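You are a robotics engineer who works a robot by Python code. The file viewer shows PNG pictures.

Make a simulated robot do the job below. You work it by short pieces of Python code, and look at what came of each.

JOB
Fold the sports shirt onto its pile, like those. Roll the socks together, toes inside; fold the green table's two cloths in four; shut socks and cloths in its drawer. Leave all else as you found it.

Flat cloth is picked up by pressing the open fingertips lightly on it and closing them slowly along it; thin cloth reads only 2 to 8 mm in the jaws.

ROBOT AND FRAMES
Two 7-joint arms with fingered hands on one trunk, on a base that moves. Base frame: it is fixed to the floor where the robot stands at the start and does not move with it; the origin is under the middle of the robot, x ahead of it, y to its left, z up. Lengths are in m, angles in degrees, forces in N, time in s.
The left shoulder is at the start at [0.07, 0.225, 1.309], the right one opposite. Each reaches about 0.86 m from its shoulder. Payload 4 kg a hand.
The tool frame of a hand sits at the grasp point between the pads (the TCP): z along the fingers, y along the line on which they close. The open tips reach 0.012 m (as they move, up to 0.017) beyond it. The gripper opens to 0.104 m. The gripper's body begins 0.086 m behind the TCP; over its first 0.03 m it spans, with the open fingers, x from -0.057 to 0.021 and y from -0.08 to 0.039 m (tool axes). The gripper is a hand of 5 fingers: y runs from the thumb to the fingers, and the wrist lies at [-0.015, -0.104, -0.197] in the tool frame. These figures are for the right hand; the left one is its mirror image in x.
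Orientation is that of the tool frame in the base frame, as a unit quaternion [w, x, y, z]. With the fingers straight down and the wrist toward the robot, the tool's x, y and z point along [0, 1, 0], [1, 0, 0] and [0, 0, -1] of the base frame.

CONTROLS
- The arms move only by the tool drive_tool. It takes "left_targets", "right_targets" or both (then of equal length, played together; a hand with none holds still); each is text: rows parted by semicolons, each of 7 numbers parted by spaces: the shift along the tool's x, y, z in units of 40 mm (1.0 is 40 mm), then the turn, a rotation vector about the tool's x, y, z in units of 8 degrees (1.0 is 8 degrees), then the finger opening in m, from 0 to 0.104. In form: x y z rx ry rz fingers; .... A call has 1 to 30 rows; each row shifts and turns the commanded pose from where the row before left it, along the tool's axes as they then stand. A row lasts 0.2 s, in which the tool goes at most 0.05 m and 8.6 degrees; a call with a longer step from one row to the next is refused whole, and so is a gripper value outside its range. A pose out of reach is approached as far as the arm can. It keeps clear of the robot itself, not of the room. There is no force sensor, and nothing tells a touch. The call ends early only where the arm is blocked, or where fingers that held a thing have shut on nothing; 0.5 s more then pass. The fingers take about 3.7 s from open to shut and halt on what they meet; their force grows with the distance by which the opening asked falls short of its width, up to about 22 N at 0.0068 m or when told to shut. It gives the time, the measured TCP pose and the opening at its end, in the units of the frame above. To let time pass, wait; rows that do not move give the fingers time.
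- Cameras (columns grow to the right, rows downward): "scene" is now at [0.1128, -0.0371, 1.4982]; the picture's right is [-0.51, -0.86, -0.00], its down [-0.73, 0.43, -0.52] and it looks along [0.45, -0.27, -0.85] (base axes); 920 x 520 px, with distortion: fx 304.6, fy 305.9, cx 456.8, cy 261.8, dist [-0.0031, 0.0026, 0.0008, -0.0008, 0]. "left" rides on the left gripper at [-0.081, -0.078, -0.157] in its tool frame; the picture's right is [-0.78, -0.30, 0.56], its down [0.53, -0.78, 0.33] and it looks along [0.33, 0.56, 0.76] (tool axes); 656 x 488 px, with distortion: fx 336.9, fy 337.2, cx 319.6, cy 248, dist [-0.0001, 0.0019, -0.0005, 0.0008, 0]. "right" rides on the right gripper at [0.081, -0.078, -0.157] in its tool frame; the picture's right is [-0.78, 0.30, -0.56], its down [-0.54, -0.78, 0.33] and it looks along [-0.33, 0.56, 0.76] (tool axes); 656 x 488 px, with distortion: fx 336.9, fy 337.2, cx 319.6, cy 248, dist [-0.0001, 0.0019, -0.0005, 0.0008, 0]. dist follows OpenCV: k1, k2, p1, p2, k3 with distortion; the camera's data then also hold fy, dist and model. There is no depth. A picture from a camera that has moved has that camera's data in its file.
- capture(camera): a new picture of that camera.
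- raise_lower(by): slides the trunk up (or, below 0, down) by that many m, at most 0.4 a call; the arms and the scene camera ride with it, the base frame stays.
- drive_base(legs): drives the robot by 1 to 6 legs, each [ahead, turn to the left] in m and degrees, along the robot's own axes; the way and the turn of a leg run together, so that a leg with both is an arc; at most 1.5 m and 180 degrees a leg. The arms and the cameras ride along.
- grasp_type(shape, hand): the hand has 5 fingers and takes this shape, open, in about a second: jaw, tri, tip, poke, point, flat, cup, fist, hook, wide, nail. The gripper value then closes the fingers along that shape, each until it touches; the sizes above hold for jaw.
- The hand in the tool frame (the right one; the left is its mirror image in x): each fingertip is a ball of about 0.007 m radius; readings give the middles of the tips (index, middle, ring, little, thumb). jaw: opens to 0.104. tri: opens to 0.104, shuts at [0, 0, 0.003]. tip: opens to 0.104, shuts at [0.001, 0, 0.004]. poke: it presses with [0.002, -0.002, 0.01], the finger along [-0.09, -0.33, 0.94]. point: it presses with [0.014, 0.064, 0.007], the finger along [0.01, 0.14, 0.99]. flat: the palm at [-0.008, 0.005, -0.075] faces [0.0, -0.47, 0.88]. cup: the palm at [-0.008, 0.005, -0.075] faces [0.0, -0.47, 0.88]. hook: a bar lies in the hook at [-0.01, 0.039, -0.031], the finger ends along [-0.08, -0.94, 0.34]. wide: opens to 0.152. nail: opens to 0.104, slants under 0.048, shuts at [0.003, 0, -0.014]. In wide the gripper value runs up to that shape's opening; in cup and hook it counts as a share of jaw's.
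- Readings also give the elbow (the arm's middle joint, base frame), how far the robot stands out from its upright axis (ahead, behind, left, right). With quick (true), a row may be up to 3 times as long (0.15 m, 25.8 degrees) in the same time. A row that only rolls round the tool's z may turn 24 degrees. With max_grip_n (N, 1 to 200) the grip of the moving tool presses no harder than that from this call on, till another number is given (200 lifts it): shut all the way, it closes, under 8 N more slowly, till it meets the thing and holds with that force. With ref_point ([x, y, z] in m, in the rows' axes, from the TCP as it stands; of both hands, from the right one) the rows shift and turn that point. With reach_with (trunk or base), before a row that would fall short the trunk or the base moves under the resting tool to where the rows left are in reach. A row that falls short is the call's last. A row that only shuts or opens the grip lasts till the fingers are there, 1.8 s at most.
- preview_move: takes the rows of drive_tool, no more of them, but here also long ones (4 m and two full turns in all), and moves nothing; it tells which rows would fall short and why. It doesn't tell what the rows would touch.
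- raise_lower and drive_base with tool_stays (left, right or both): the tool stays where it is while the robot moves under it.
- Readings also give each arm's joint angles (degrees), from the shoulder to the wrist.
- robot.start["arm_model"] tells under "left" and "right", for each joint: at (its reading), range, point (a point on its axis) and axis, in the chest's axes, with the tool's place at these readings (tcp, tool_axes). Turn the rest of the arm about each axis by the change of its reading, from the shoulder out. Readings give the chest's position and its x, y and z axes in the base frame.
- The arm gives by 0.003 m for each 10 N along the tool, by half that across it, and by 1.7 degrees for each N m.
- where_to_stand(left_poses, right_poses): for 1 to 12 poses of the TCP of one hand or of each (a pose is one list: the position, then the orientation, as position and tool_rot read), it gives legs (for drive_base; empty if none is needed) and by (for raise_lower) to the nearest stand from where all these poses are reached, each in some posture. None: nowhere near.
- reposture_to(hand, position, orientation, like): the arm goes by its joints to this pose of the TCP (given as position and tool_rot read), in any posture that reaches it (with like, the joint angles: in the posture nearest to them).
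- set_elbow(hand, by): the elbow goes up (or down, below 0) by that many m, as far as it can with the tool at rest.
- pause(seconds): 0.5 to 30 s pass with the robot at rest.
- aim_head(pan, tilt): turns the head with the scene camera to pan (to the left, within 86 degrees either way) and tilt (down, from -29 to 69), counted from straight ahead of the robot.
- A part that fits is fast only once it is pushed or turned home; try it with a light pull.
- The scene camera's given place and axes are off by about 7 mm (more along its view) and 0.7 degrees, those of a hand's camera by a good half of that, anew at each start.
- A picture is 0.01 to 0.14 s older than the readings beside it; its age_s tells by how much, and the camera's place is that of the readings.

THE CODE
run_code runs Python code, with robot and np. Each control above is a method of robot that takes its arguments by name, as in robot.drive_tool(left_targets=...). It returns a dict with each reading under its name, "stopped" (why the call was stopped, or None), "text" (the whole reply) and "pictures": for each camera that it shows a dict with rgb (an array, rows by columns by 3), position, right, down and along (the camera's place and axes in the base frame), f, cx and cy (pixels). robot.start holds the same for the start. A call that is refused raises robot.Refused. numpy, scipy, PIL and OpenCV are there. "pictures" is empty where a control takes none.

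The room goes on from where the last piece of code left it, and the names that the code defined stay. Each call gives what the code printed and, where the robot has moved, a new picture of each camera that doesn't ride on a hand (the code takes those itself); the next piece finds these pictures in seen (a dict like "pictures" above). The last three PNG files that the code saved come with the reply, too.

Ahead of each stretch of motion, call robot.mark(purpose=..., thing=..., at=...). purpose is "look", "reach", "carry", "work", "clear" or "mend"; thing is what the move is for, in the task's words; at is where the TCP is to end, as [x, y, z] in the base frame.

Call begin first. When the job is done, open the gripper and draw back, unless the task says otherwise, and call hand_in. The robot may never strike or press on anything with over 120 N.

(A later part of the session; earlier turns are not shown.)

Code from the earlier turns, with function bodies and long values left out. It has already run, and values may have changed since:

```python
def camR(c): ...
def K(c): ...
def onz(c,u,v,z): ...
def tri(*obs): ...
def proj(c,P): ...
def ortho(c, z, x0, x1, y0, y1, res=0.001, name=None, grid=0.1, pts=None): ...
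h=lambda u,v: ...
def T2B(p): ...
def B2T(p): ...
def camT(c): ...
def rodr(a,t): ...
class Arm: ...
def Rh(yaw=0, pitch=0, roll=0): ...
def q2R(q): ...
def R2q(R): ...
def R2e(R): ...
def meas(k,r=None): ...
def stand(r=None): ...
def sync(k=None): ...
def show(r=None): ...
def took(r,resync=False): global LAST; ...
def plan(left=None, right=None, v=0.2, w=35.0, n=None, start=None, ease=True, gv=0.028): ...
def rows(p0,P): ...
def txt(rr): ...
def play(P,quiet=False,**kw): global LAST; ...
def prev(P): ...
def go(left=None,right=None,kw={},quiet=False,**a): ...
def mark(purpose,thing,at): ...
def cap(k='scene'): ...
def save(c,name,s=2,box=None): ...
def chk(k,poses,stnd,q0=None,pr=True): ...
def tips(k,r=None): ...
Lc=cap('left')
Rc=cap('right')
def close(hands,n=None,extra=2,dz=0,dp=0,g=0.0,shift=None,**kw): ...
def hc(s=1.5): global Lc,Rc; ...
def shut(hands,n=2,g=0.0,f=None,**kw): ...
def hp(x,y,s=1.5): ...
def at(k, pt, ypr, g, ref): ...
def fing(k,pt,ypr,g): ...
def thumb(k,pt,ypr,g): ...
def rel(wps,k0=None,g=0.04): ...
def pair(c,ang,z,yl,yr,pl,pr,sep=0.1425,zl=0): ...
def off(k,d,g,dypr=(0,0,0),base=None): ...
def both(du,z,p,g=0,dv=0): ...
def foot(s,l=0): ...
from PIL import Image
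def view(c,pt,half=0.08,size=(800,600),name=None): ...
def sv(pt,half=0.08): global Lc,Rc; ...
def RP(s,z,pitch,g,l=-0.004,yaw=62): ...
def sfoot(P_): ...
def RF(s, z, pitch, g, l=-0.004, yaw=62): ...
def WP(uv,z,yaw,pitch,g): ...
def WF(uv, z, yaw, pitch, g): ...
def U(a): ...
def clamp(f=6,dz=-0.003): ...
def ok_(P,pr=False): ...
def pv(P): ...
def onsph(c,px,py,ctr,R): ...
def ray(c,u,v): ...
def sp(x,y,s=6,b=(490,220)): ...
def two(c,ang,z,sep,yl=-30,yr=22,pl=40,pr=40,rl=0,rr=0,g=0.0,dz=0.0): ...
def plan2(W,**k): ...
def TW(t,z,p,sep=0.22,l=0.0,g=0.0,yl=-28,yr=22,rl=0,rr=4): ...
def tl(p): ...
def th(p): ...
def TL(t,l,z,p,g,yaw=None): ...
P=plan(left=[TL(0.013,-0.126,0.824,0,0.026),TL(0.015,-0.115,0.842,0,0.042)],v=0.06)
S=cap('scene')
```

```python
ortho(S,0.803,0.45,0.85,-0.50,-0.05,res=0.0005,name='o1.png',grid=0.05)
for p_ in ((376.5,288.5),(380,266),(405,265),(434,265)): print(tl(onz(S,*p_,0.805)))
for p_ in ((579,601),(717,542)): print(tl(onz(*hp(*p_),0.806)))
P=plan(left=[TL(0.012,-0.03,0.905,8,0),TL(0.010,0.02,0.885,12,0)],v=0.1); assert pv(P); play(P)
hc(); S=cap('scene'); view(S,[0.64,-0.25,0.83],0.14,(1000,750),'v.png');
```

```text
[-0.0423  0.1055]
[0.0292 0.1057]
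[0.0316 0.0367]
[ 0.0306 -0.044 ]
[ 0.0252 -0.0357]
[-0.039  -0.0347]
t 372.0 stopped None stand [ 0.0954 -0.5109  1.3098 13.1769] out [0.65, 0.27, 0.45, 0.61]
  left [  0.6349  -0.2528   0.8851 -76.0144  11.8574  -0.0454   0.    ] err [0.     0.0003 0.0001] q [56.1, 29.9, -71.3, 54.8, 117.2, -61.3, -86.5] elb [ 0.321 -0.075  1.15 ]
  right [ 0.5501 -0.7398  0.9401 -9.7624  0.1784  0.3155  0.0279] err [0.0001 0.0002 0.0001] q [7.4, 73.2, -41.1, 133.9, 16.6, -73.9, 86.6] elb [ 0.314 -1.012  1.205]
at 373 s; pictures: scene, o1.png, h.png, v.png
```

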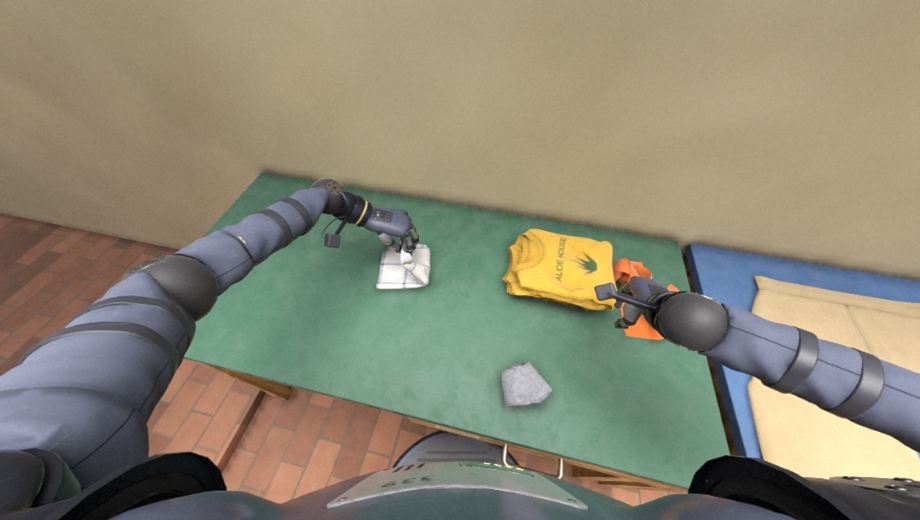

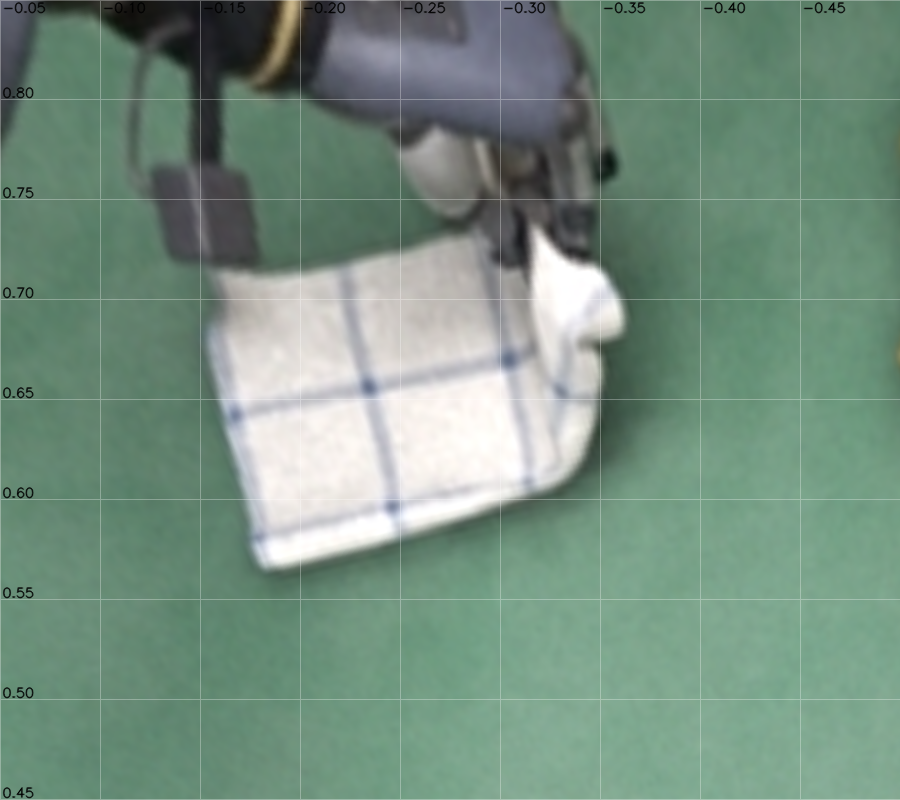

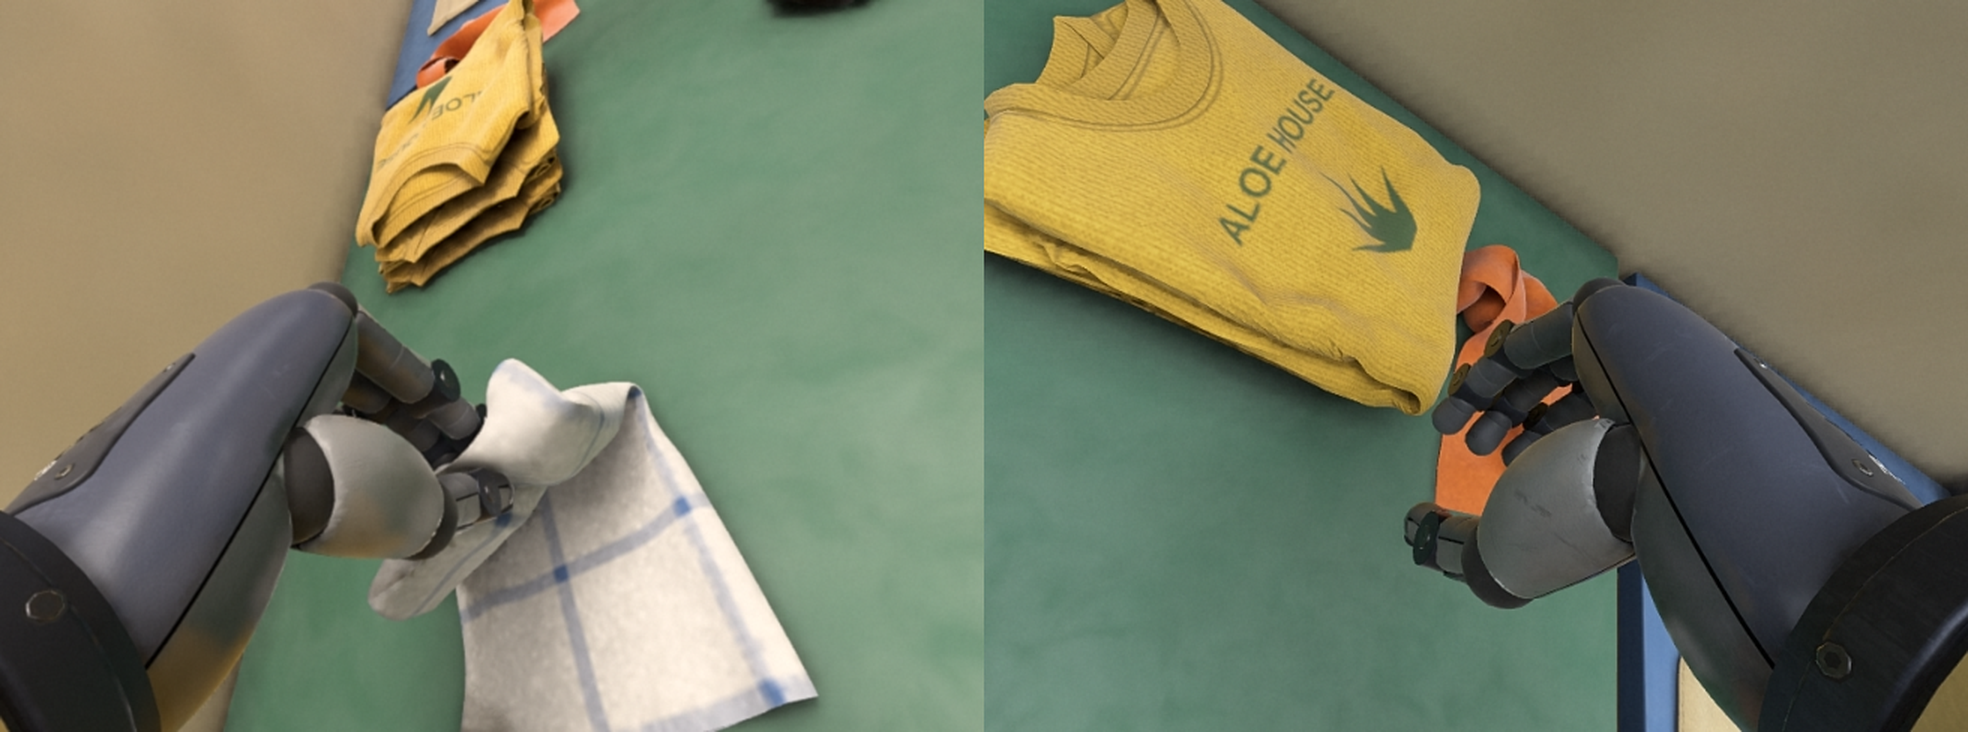

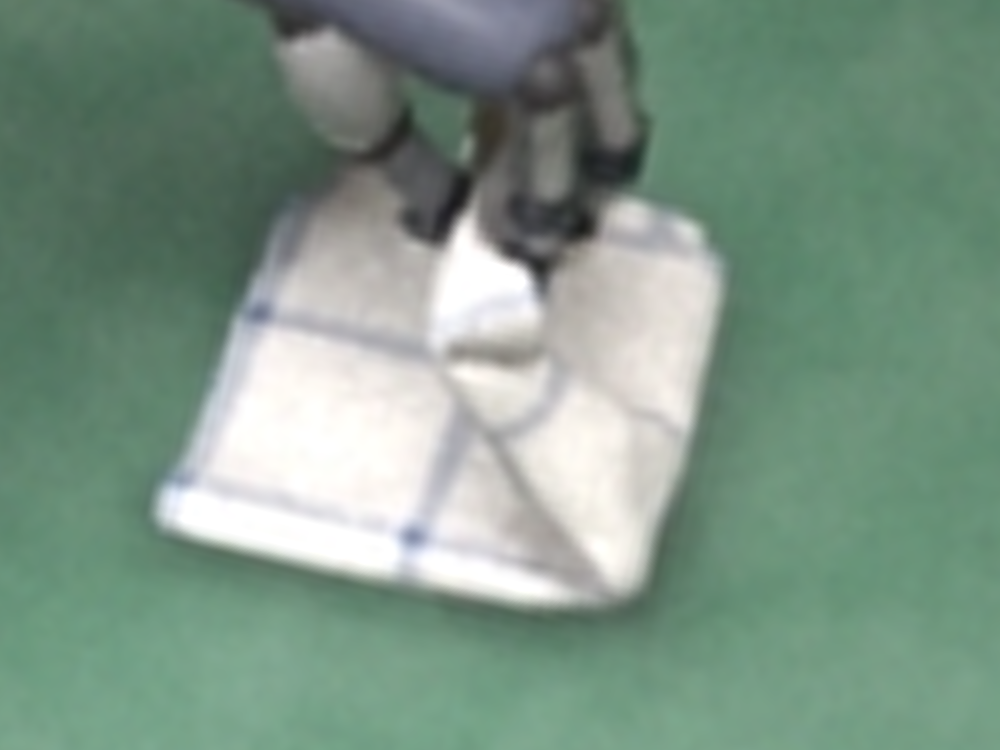

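```python
print(tl(onz(*hp(818,697),0.806)),tl(onz(*hp(772,690),0.808)),tl(onz(*hp(561,573),0.805)))
P=plan(left=[TL(0.010,0.052,0.855,18,0),TL(0.010,0.070,0.826,22,0)],v=0.08); assert pv(P); play(P)
hc(); S=cap('scene'); view(S,[0.64,-0.23,0.82],0.12,(1000,750),'v.png');
```

```text
[-0.0455  0.106 ] [-0.034   0.1009] [0.0285 0.0346]
t 376.6 stopped None stand [ 0.0957 -0.5114  1.3098 13.1769] out [0.65, 0.27, 0.41, 0.61]
  left [  0.6232  -0.205    0.8259 -75.8606  21.9497   0.0164   0.    ] err [ 0.0004 -0.0004 -0.0001] q [52.7, 19.1, -61.5, 18.6, 126.0, -77.3, -115.9] elb [ 0.343 -0.128  1.125]
  right [ 0.5503 -0.7399  0.9398 -9.7621  0.0933  0.2387  0.0279] err [ 0.0003  0.0001 -0.0002] q [7.3, 73.2, -41.1, 133.9, 16.6, -73.9, 86.6] elb [ 0.314 -1.012  1.205]
at 377 s; pictures: scene, h.png, v.png
```

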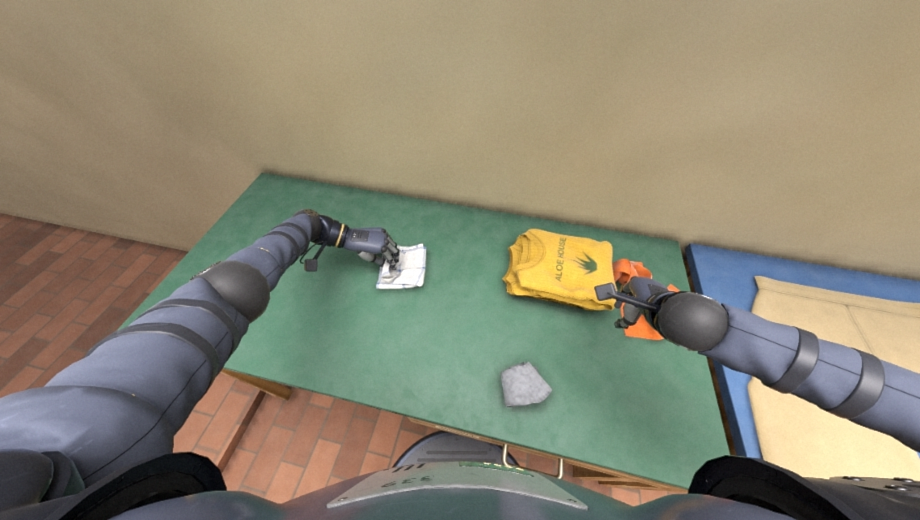

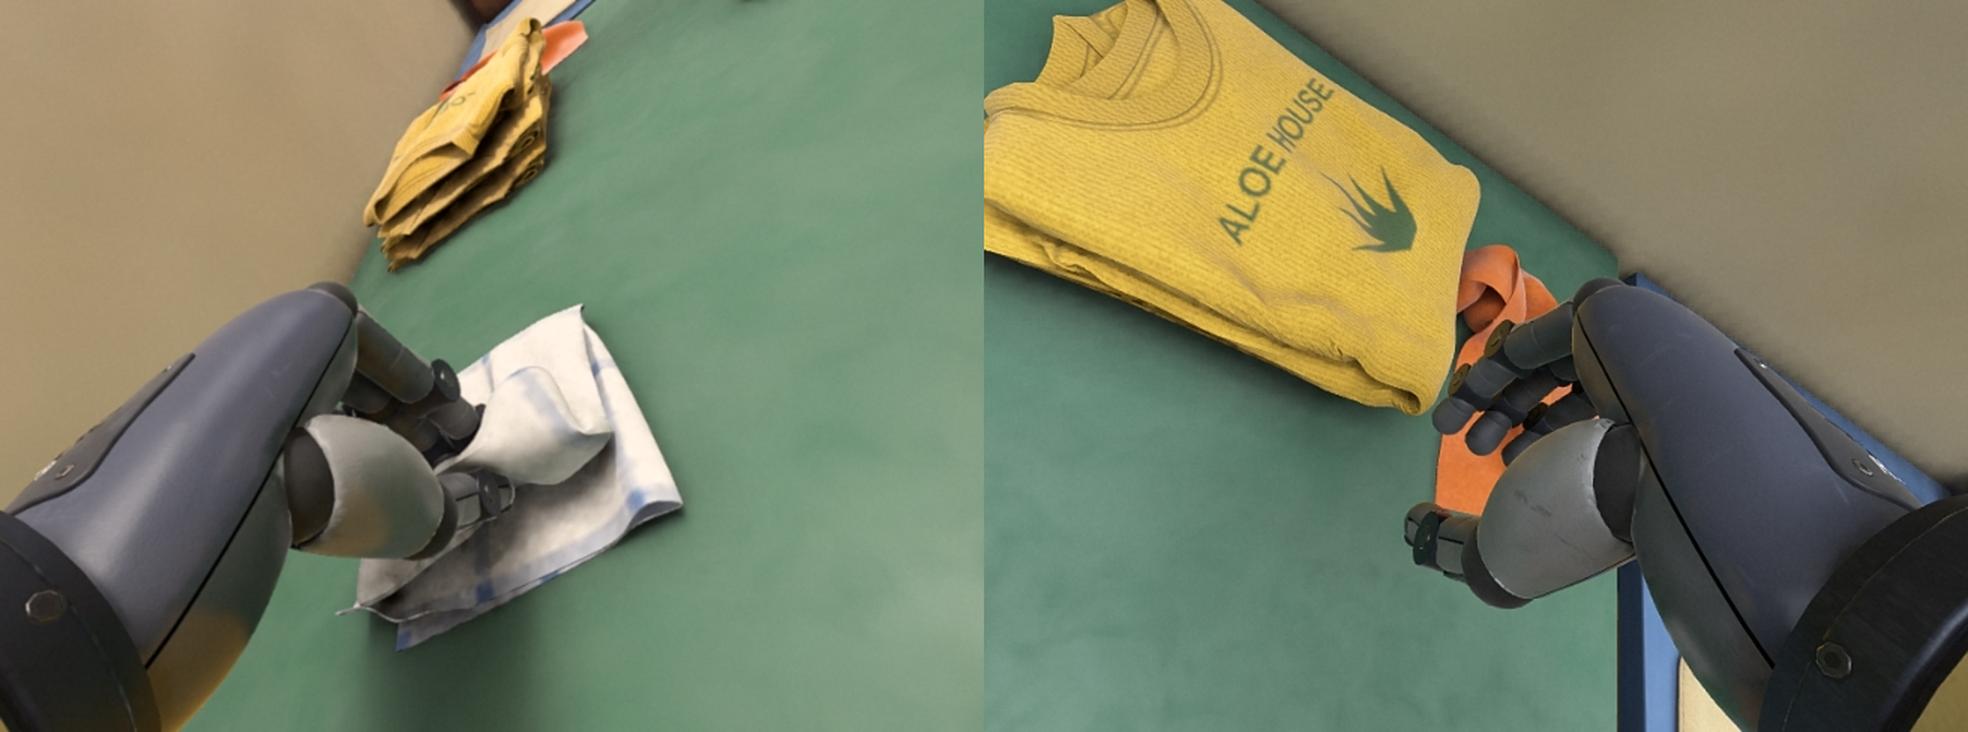

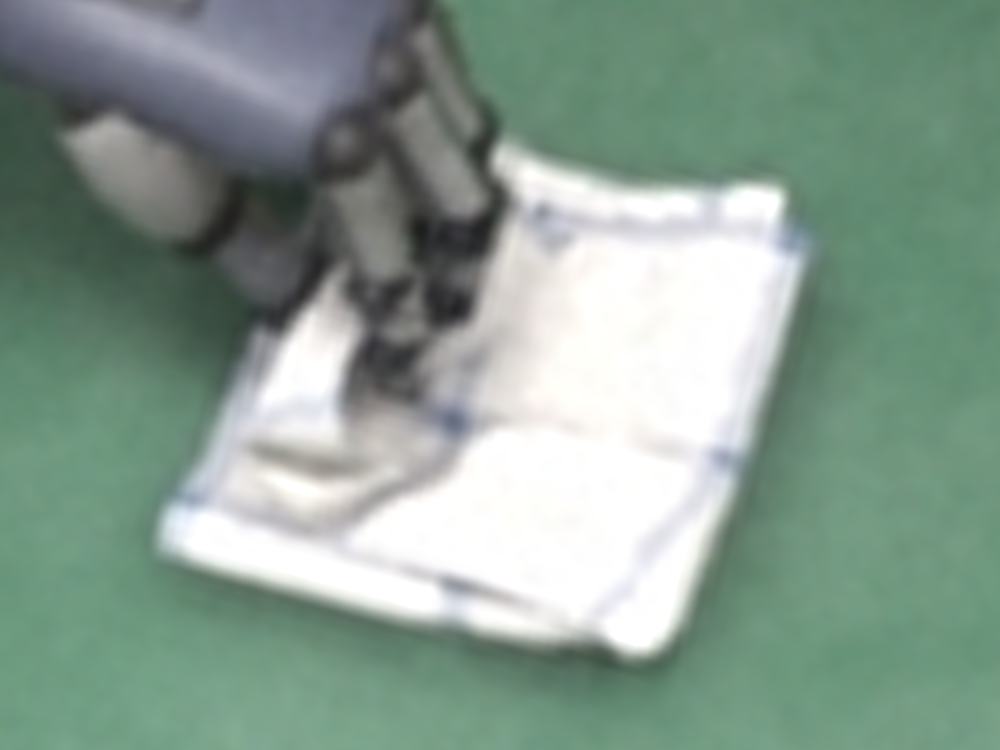

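```python
P=plan(left=[TL(0.003,0.070,0.826,21,0)],v=0.04); play(P,quiet=True)
P=plan(left=[TL(0.003,0.080,0.829,12,0.022),TL(0.003,0.094,0.840,0,0.05)],v=0.05); assert pv(P); play(P)
hc(); S=cap('scene'); 
a=view(Lc,[0.63,-0.21,0.81],0.10,(800,700)); b=view(S,[0.63,-0.21,0.81],0.10,(800,700))
Image.fromarray(np.hstack([a,b])).save('v.png'); print([np.r_[tl(t),t[2]].round(3) for t in tips('left')])
```

```text
t 379.9 stopped None stand [ 0.0956 -0.511   1.3101 13.1769] out [0.64, 0.27, 0.46, 0.61]
  left [  0.6109  -0.1831   0.8401 -75.9441   0.1694   0.1922   0.047 ] err [ 0.0007 -0.0001  0.0001] q [56.3, 32.6, -76.0, 52.2, 110.6, -60.9, -87.1] elb [ 0.312 -0.063  1.154]
  right [ 0.5501 -0.7398  0.9399 -9.7621  0.0933  0.2387  0.0279] err [ 0.0001  0.0002 -0.0001] q [7.3, 73.2, -41.1, 133.9, 16.5, -73.9, 86.6] elb [ 0.314 -1.012  1.205]
[array([-0.003,  0.062,  0.836]), array([0.014, 0.062, 0.836]), array([0.03 , 0.061, 0.84 ]), array([0.047, 0.059, 0.852]), array([0.005, 0.125, 0.837])]
at 380 s; pictures: scene, h.png, v.png
```

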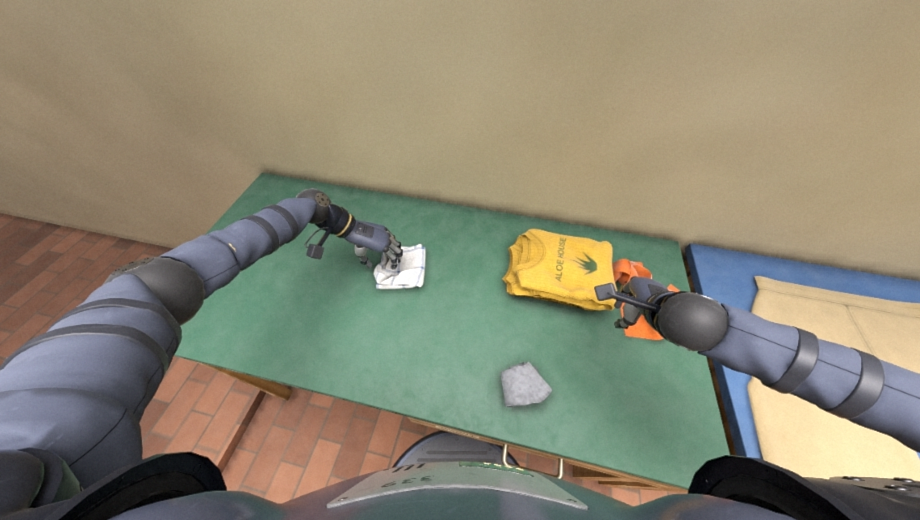

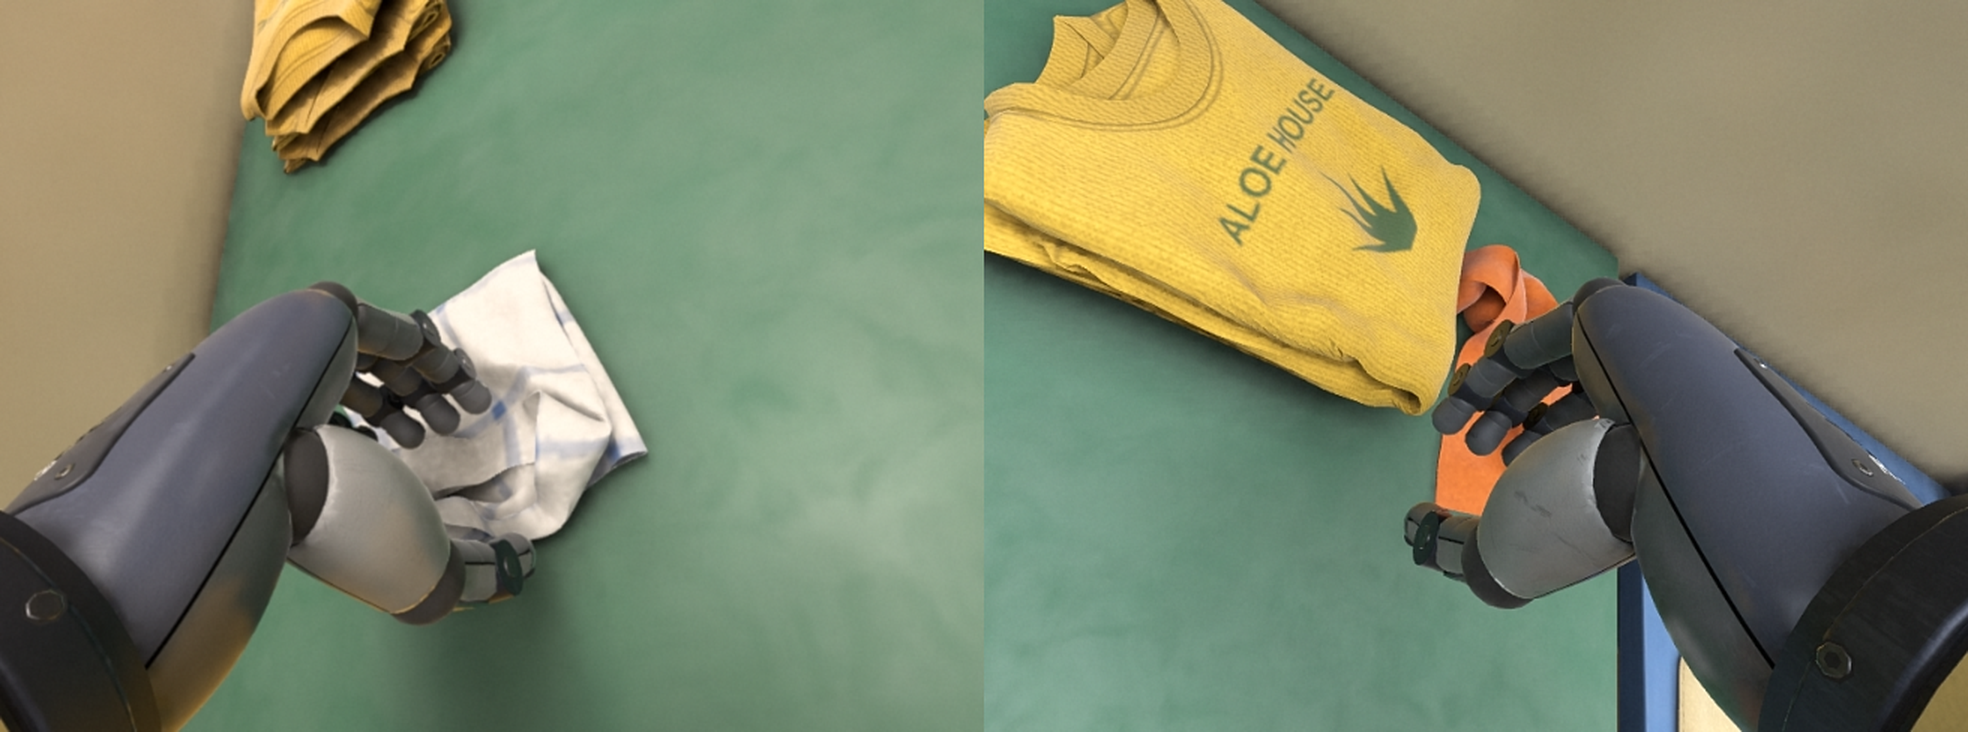

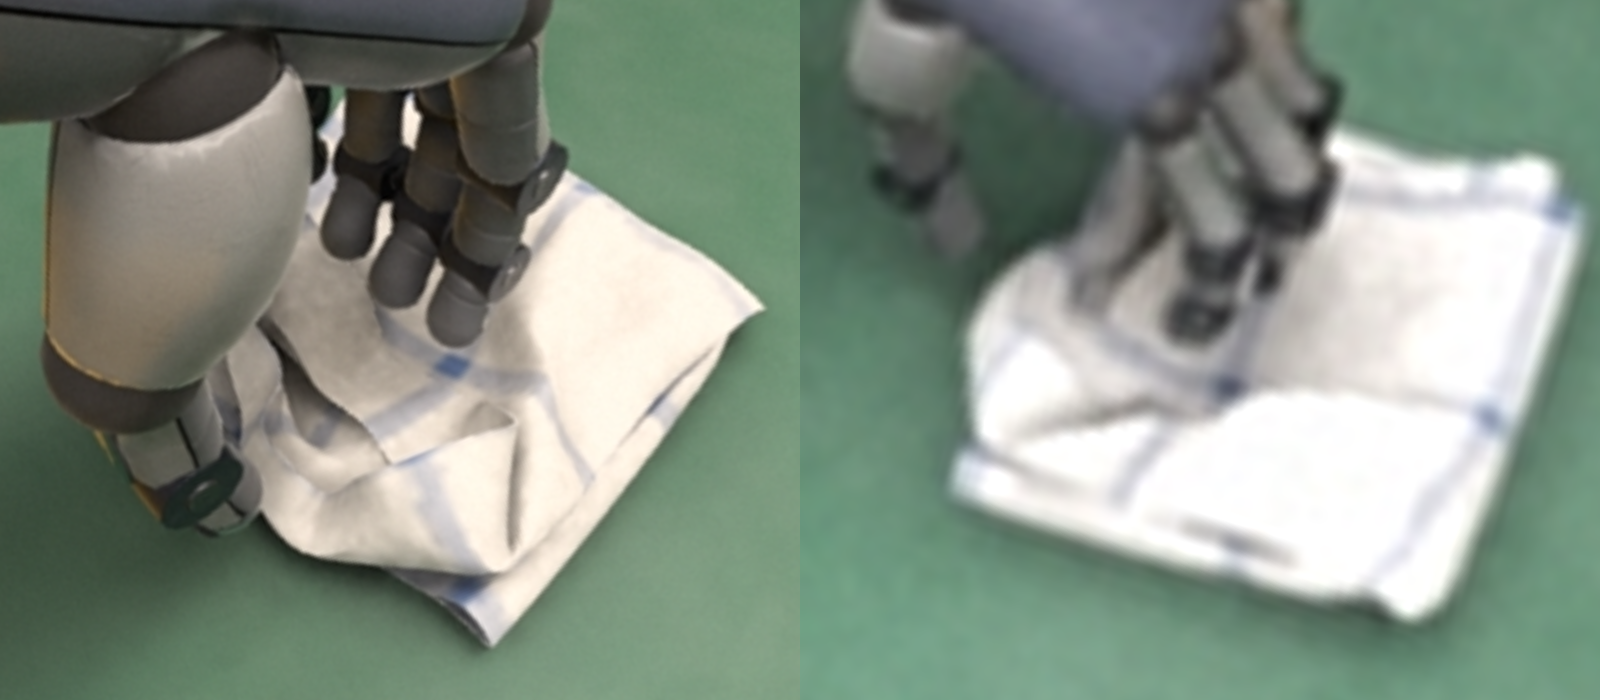

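```python
mark('mend','white cloth',TL(-0.01,0.07,0.83,0,0)[:3])
P=plan(left=[TL(0.01,0.10,0.875,2,0.04,-65),TL(0.02,0.13,0.89,8,0.02,-50)],v=0.1); assert pv(P); play(P)
hc(); S=cap('scene'); 
a=view(Lc,[0.63,-0.22,0.81],0.10,(800,700)); b=view(S,[0.63,-0.22,0.81],0.10,(800,700))
Image.fromarray(np.hstack([a,b])).save('v.png')
ortho(Lc,0.812,0.54,0.74,-0.33,-0.12,res=0.00025,name='o2.png',grid=0.02)
```

```text
t 382.0 stopped None stand [ 0.0953 -0.5109  1.3092 13.1769] out [0.66, 0.27, 0.52, 0.61]
  left [  0.6182  -0.1431   0.8893 -50.0049   8.0586   0.032    0.0223] err [ 0.0002  0.0009 -0.0007] q [53.6, 46.6, -72.5, 68.7, 113.2, -44.1, -65.8] elb [ 0.253 -0.01   1.171]
  right [ 0.5501 -0.7397  0.9401 -9.7624  0.1784  0.3155  0.0279] err [0.0001 0.0003 0.0001] q [7.4, 73.3, -41.1, 134.0, 16.7, -73.9, 86.6] elb [ 0.314 -1.012  1.205]
at 382 s; pictures: scene, h.png, v.png, o2.png
```

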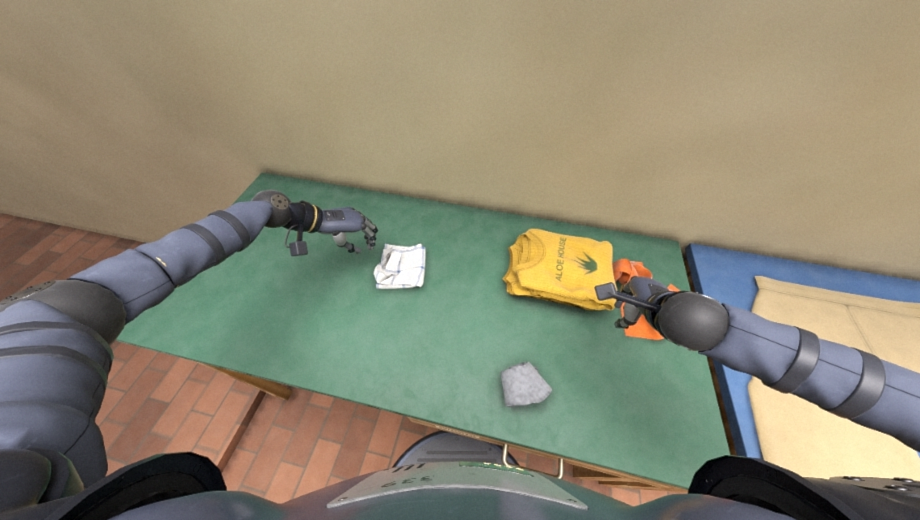

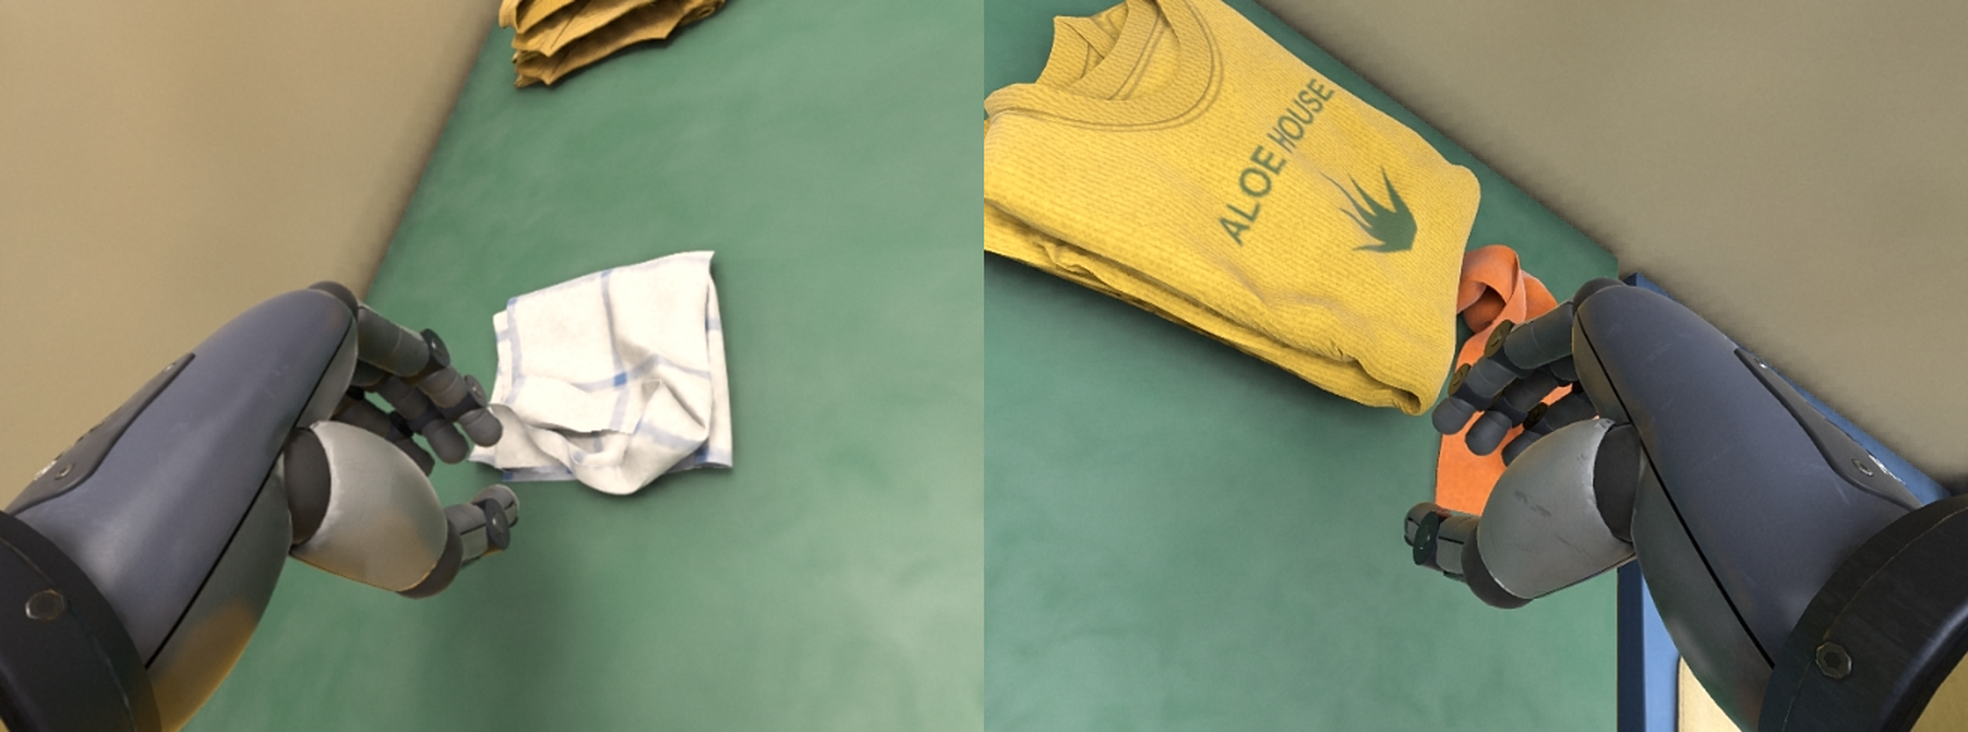

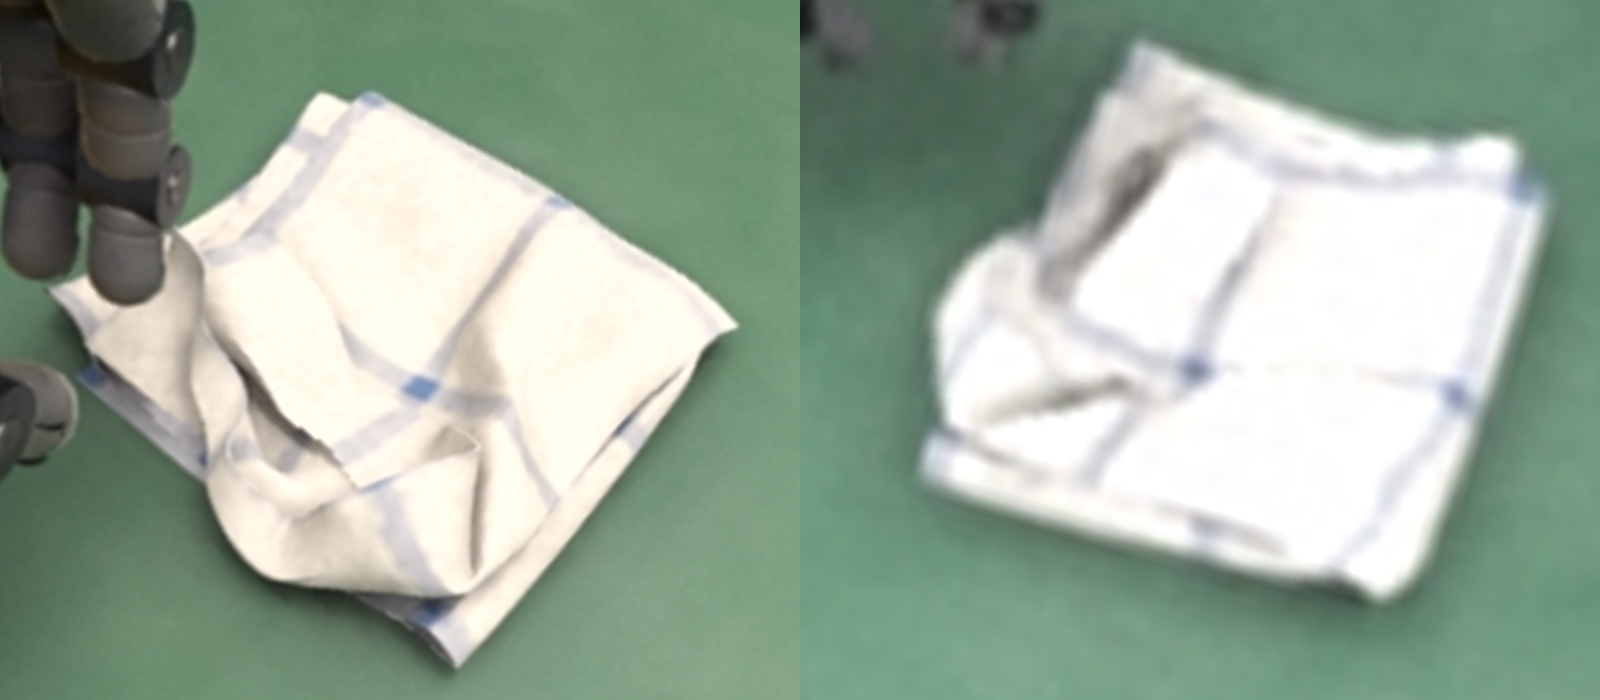

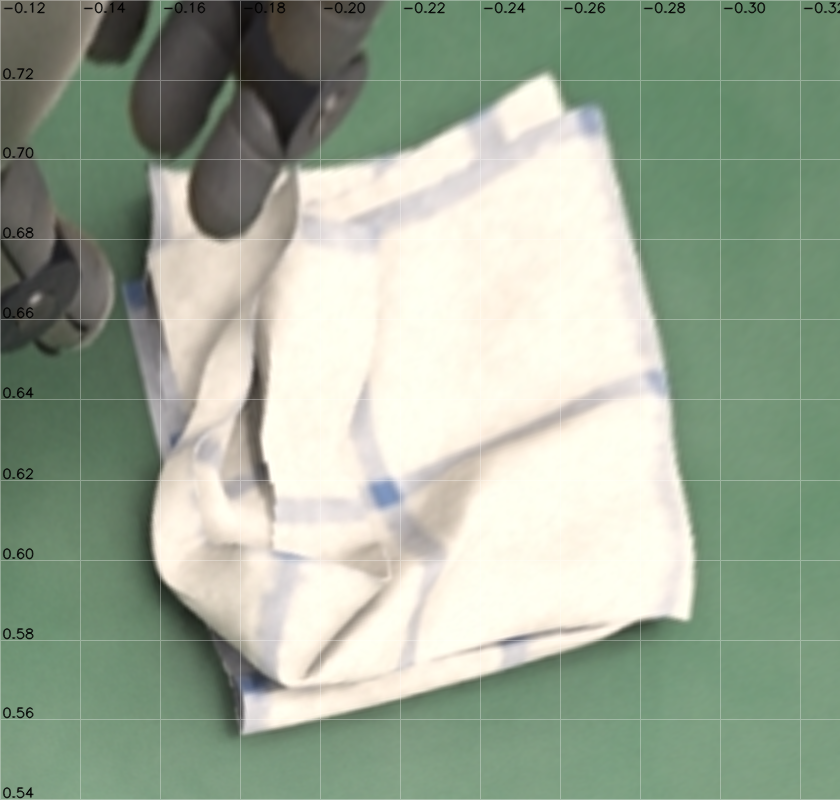

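```python
def MF(k,uv,z,yaw,pitch,g,roll=0):
    # pose with the middle fingertip's centre at uv,z
    R_=Rh(yaw,pitch,roll); o=np.array([0.011 if k=='left' else -0.011,g/2+0.007,0.004]); q=np.array([uv[0],uv[1],z])-R_@o
    return [q[0],q[1],q[2],yaw,pitch,roll,g]
def TH(k,uv,z,yaw,pitch,g,roll=0):
    R_=Rh(yaw,pitch,roll); o=np.array([0,-g/2-0.008,0.003]); q=np.array([uv[0],uv[1],z])-R_@o
    return [q[0],q[1],q[2],yaw,pitch,roll,g]
pin=(0.625,-0.281)
R=[[0.54,-0.55,0.93,30,15,0,0.014],TH('right',(0.615,-0.32),0.86,65,35,0.0),TH('right',pin,0.835,68,38,0.0),TH('right',pin,0.8135,68,38,0.0)]
a0=np.array([0.609,-0.229]); dd=U(128)
L=[MF('left',(0.63,-0.17),0.885,-52,0,0.05),MF('left',(0.615,-0.215),0.87,-52,-8,0.085),MF('left',a0,0.845,-52,-10,0.085),MF('left',a0,0.8185,-52,-10,0.085)]
P=plan(left=L,right=R,v=0.2,w=45,gv=0.03); ok=pv(P); print(ok)
if ok:
    play(P); hc(); print(tips('left'),tips('right'))
```

```text
True
t 385.7 stopped None stand [ 0.0956 -0.5107  1.3105 13.1769] out [0.61, 0.27, 0.5, 0.34]
  left [  0.5712  -0.1977   0.8312 -51.7833  -9.794    0.2131   0.0848] err [0.0004 0.0002 0.0002] q [58.5, 42.0, -88.8, 77.8, 86.8, -42.2, -35.2] elb [ 0.281 -0.025  1.176]
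  right [ 0.6262 -0.2757  0.8202 67.7265 38.0869  0.3638  0.    ] err [-0.0004  0.0012 -0.0006] q [35.7, 10.0, -70.7, 56.1, -1.1, 11.0, 39.4] elb [ 0.415 -0.707  1.048]
[[ 0.5962 -0.2385  0.8188]
 [ 0.6088 -0.2283  0.8193]
 [ 0.6232 -0.2188  0.8216]
 [ 0.6364 -0.2113  0.8378]
 [ 0.541  -0.1578  0.836 ]] [[ 0.6234 -0.2678  0.8184]
 [ 0.6391 -0.2738  0.8201]
 [ 0.653  -0.2852  0.8208]
 [ 0.6633 -0.2963  0.8312]
 [ 0.6262 -0.2774  0.817 ]]
at 386 s; pictures: scene, h.png
```

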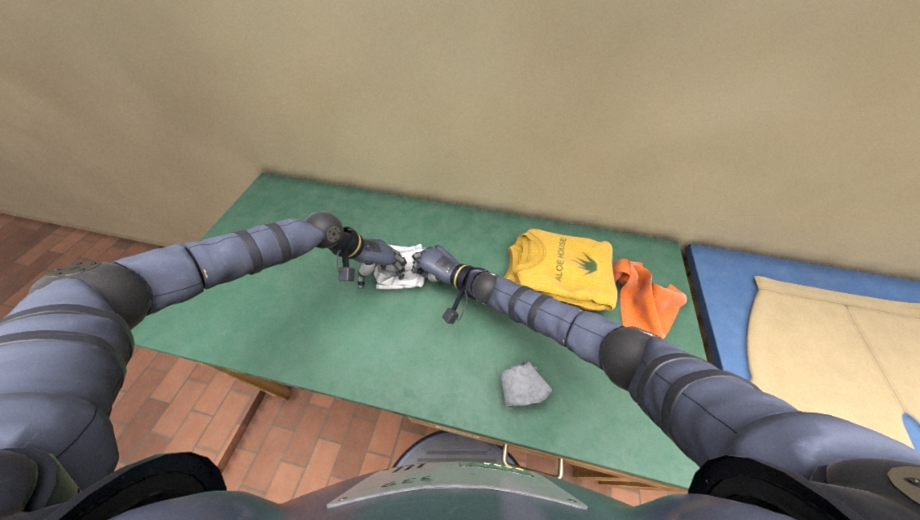

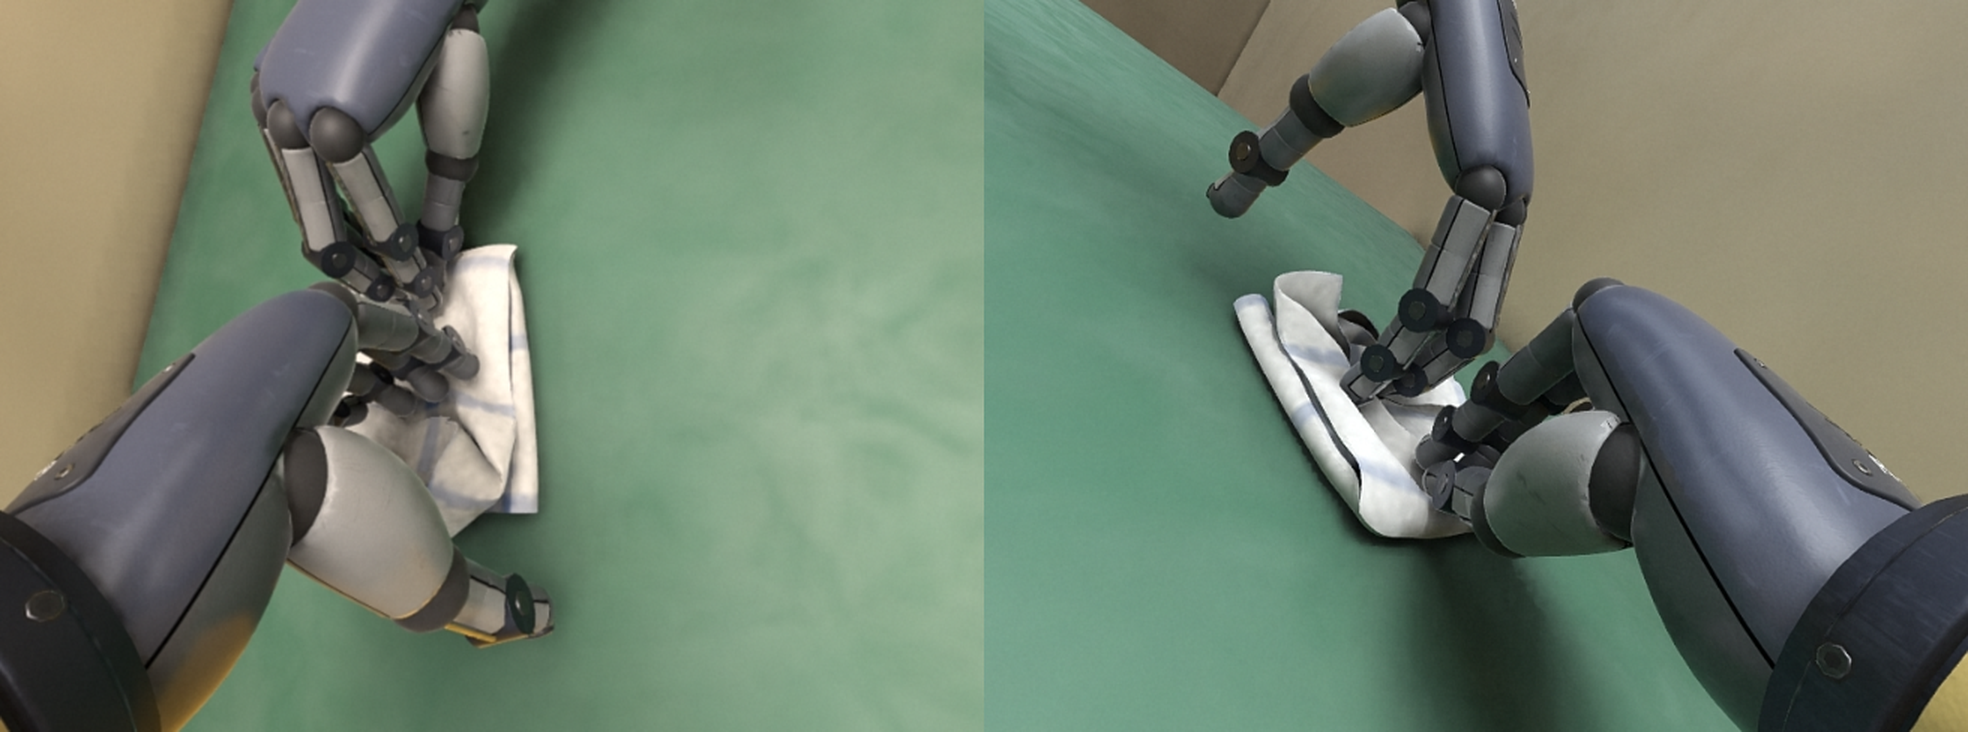

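```python
go(right=[off('right',[0,0,-0.004],0.0)],v=0.03,quiet=True)
L=[MF('left',a0+0.03*dd,0.8185,-52,-10,0.085),MF('left',a0+0.075*dd,0.8175,-52,-10,0.085),MF('left',a0+0.10*dd,0.8175,-52,-10,0.085),MF('left',a0+0.105*dd,0.85,-58,-10,0.085)]
P=plan(left=L,v=0.06); assert pv(P); play(P); hc()
S=cap('scene'); 
a=view(Lc,[0.63,-0.22,0.81],0.10,(800,700)); b=view(Rc,[0.62,-0.20,0.81],0.10,(800,700))
Image.fromarray(np.hstack([a,b])).save('v.png')
ortho(Lc,0.812,0.54,0.74,-0.33,-0.12,res=0.00025,name='o2.png',grid=0.02)
```

```text
t 389.5 stopped None stand [ 0.0951 -0.511   1.3102 13.1769] out [0.61, 0.27, 0.56, 0.34]
  left [  0.5089  -0.1106   0.863  -58.1238  -9.8677   0.0781   0.0848] err [-0.0007  0.0007  0.0005] q [57.6, 57.5, -85.8, 85.3, 97.6, -47.0, -54.2] elb [0.212 0.022 1.207]
  right [ 0.6255 -0.2761  0.8178 68.0382 38.2434  0.1421  0.    ] err [-0.0012  0.0008  0.001 ] q [35.4, 9.7, -70.3, 55.6, -1.3, 11.5, 39.0] elb [ 0.414 -0.705  1.046]
at 390 s; pictures: scene, h.png, v.png, o2.png
```

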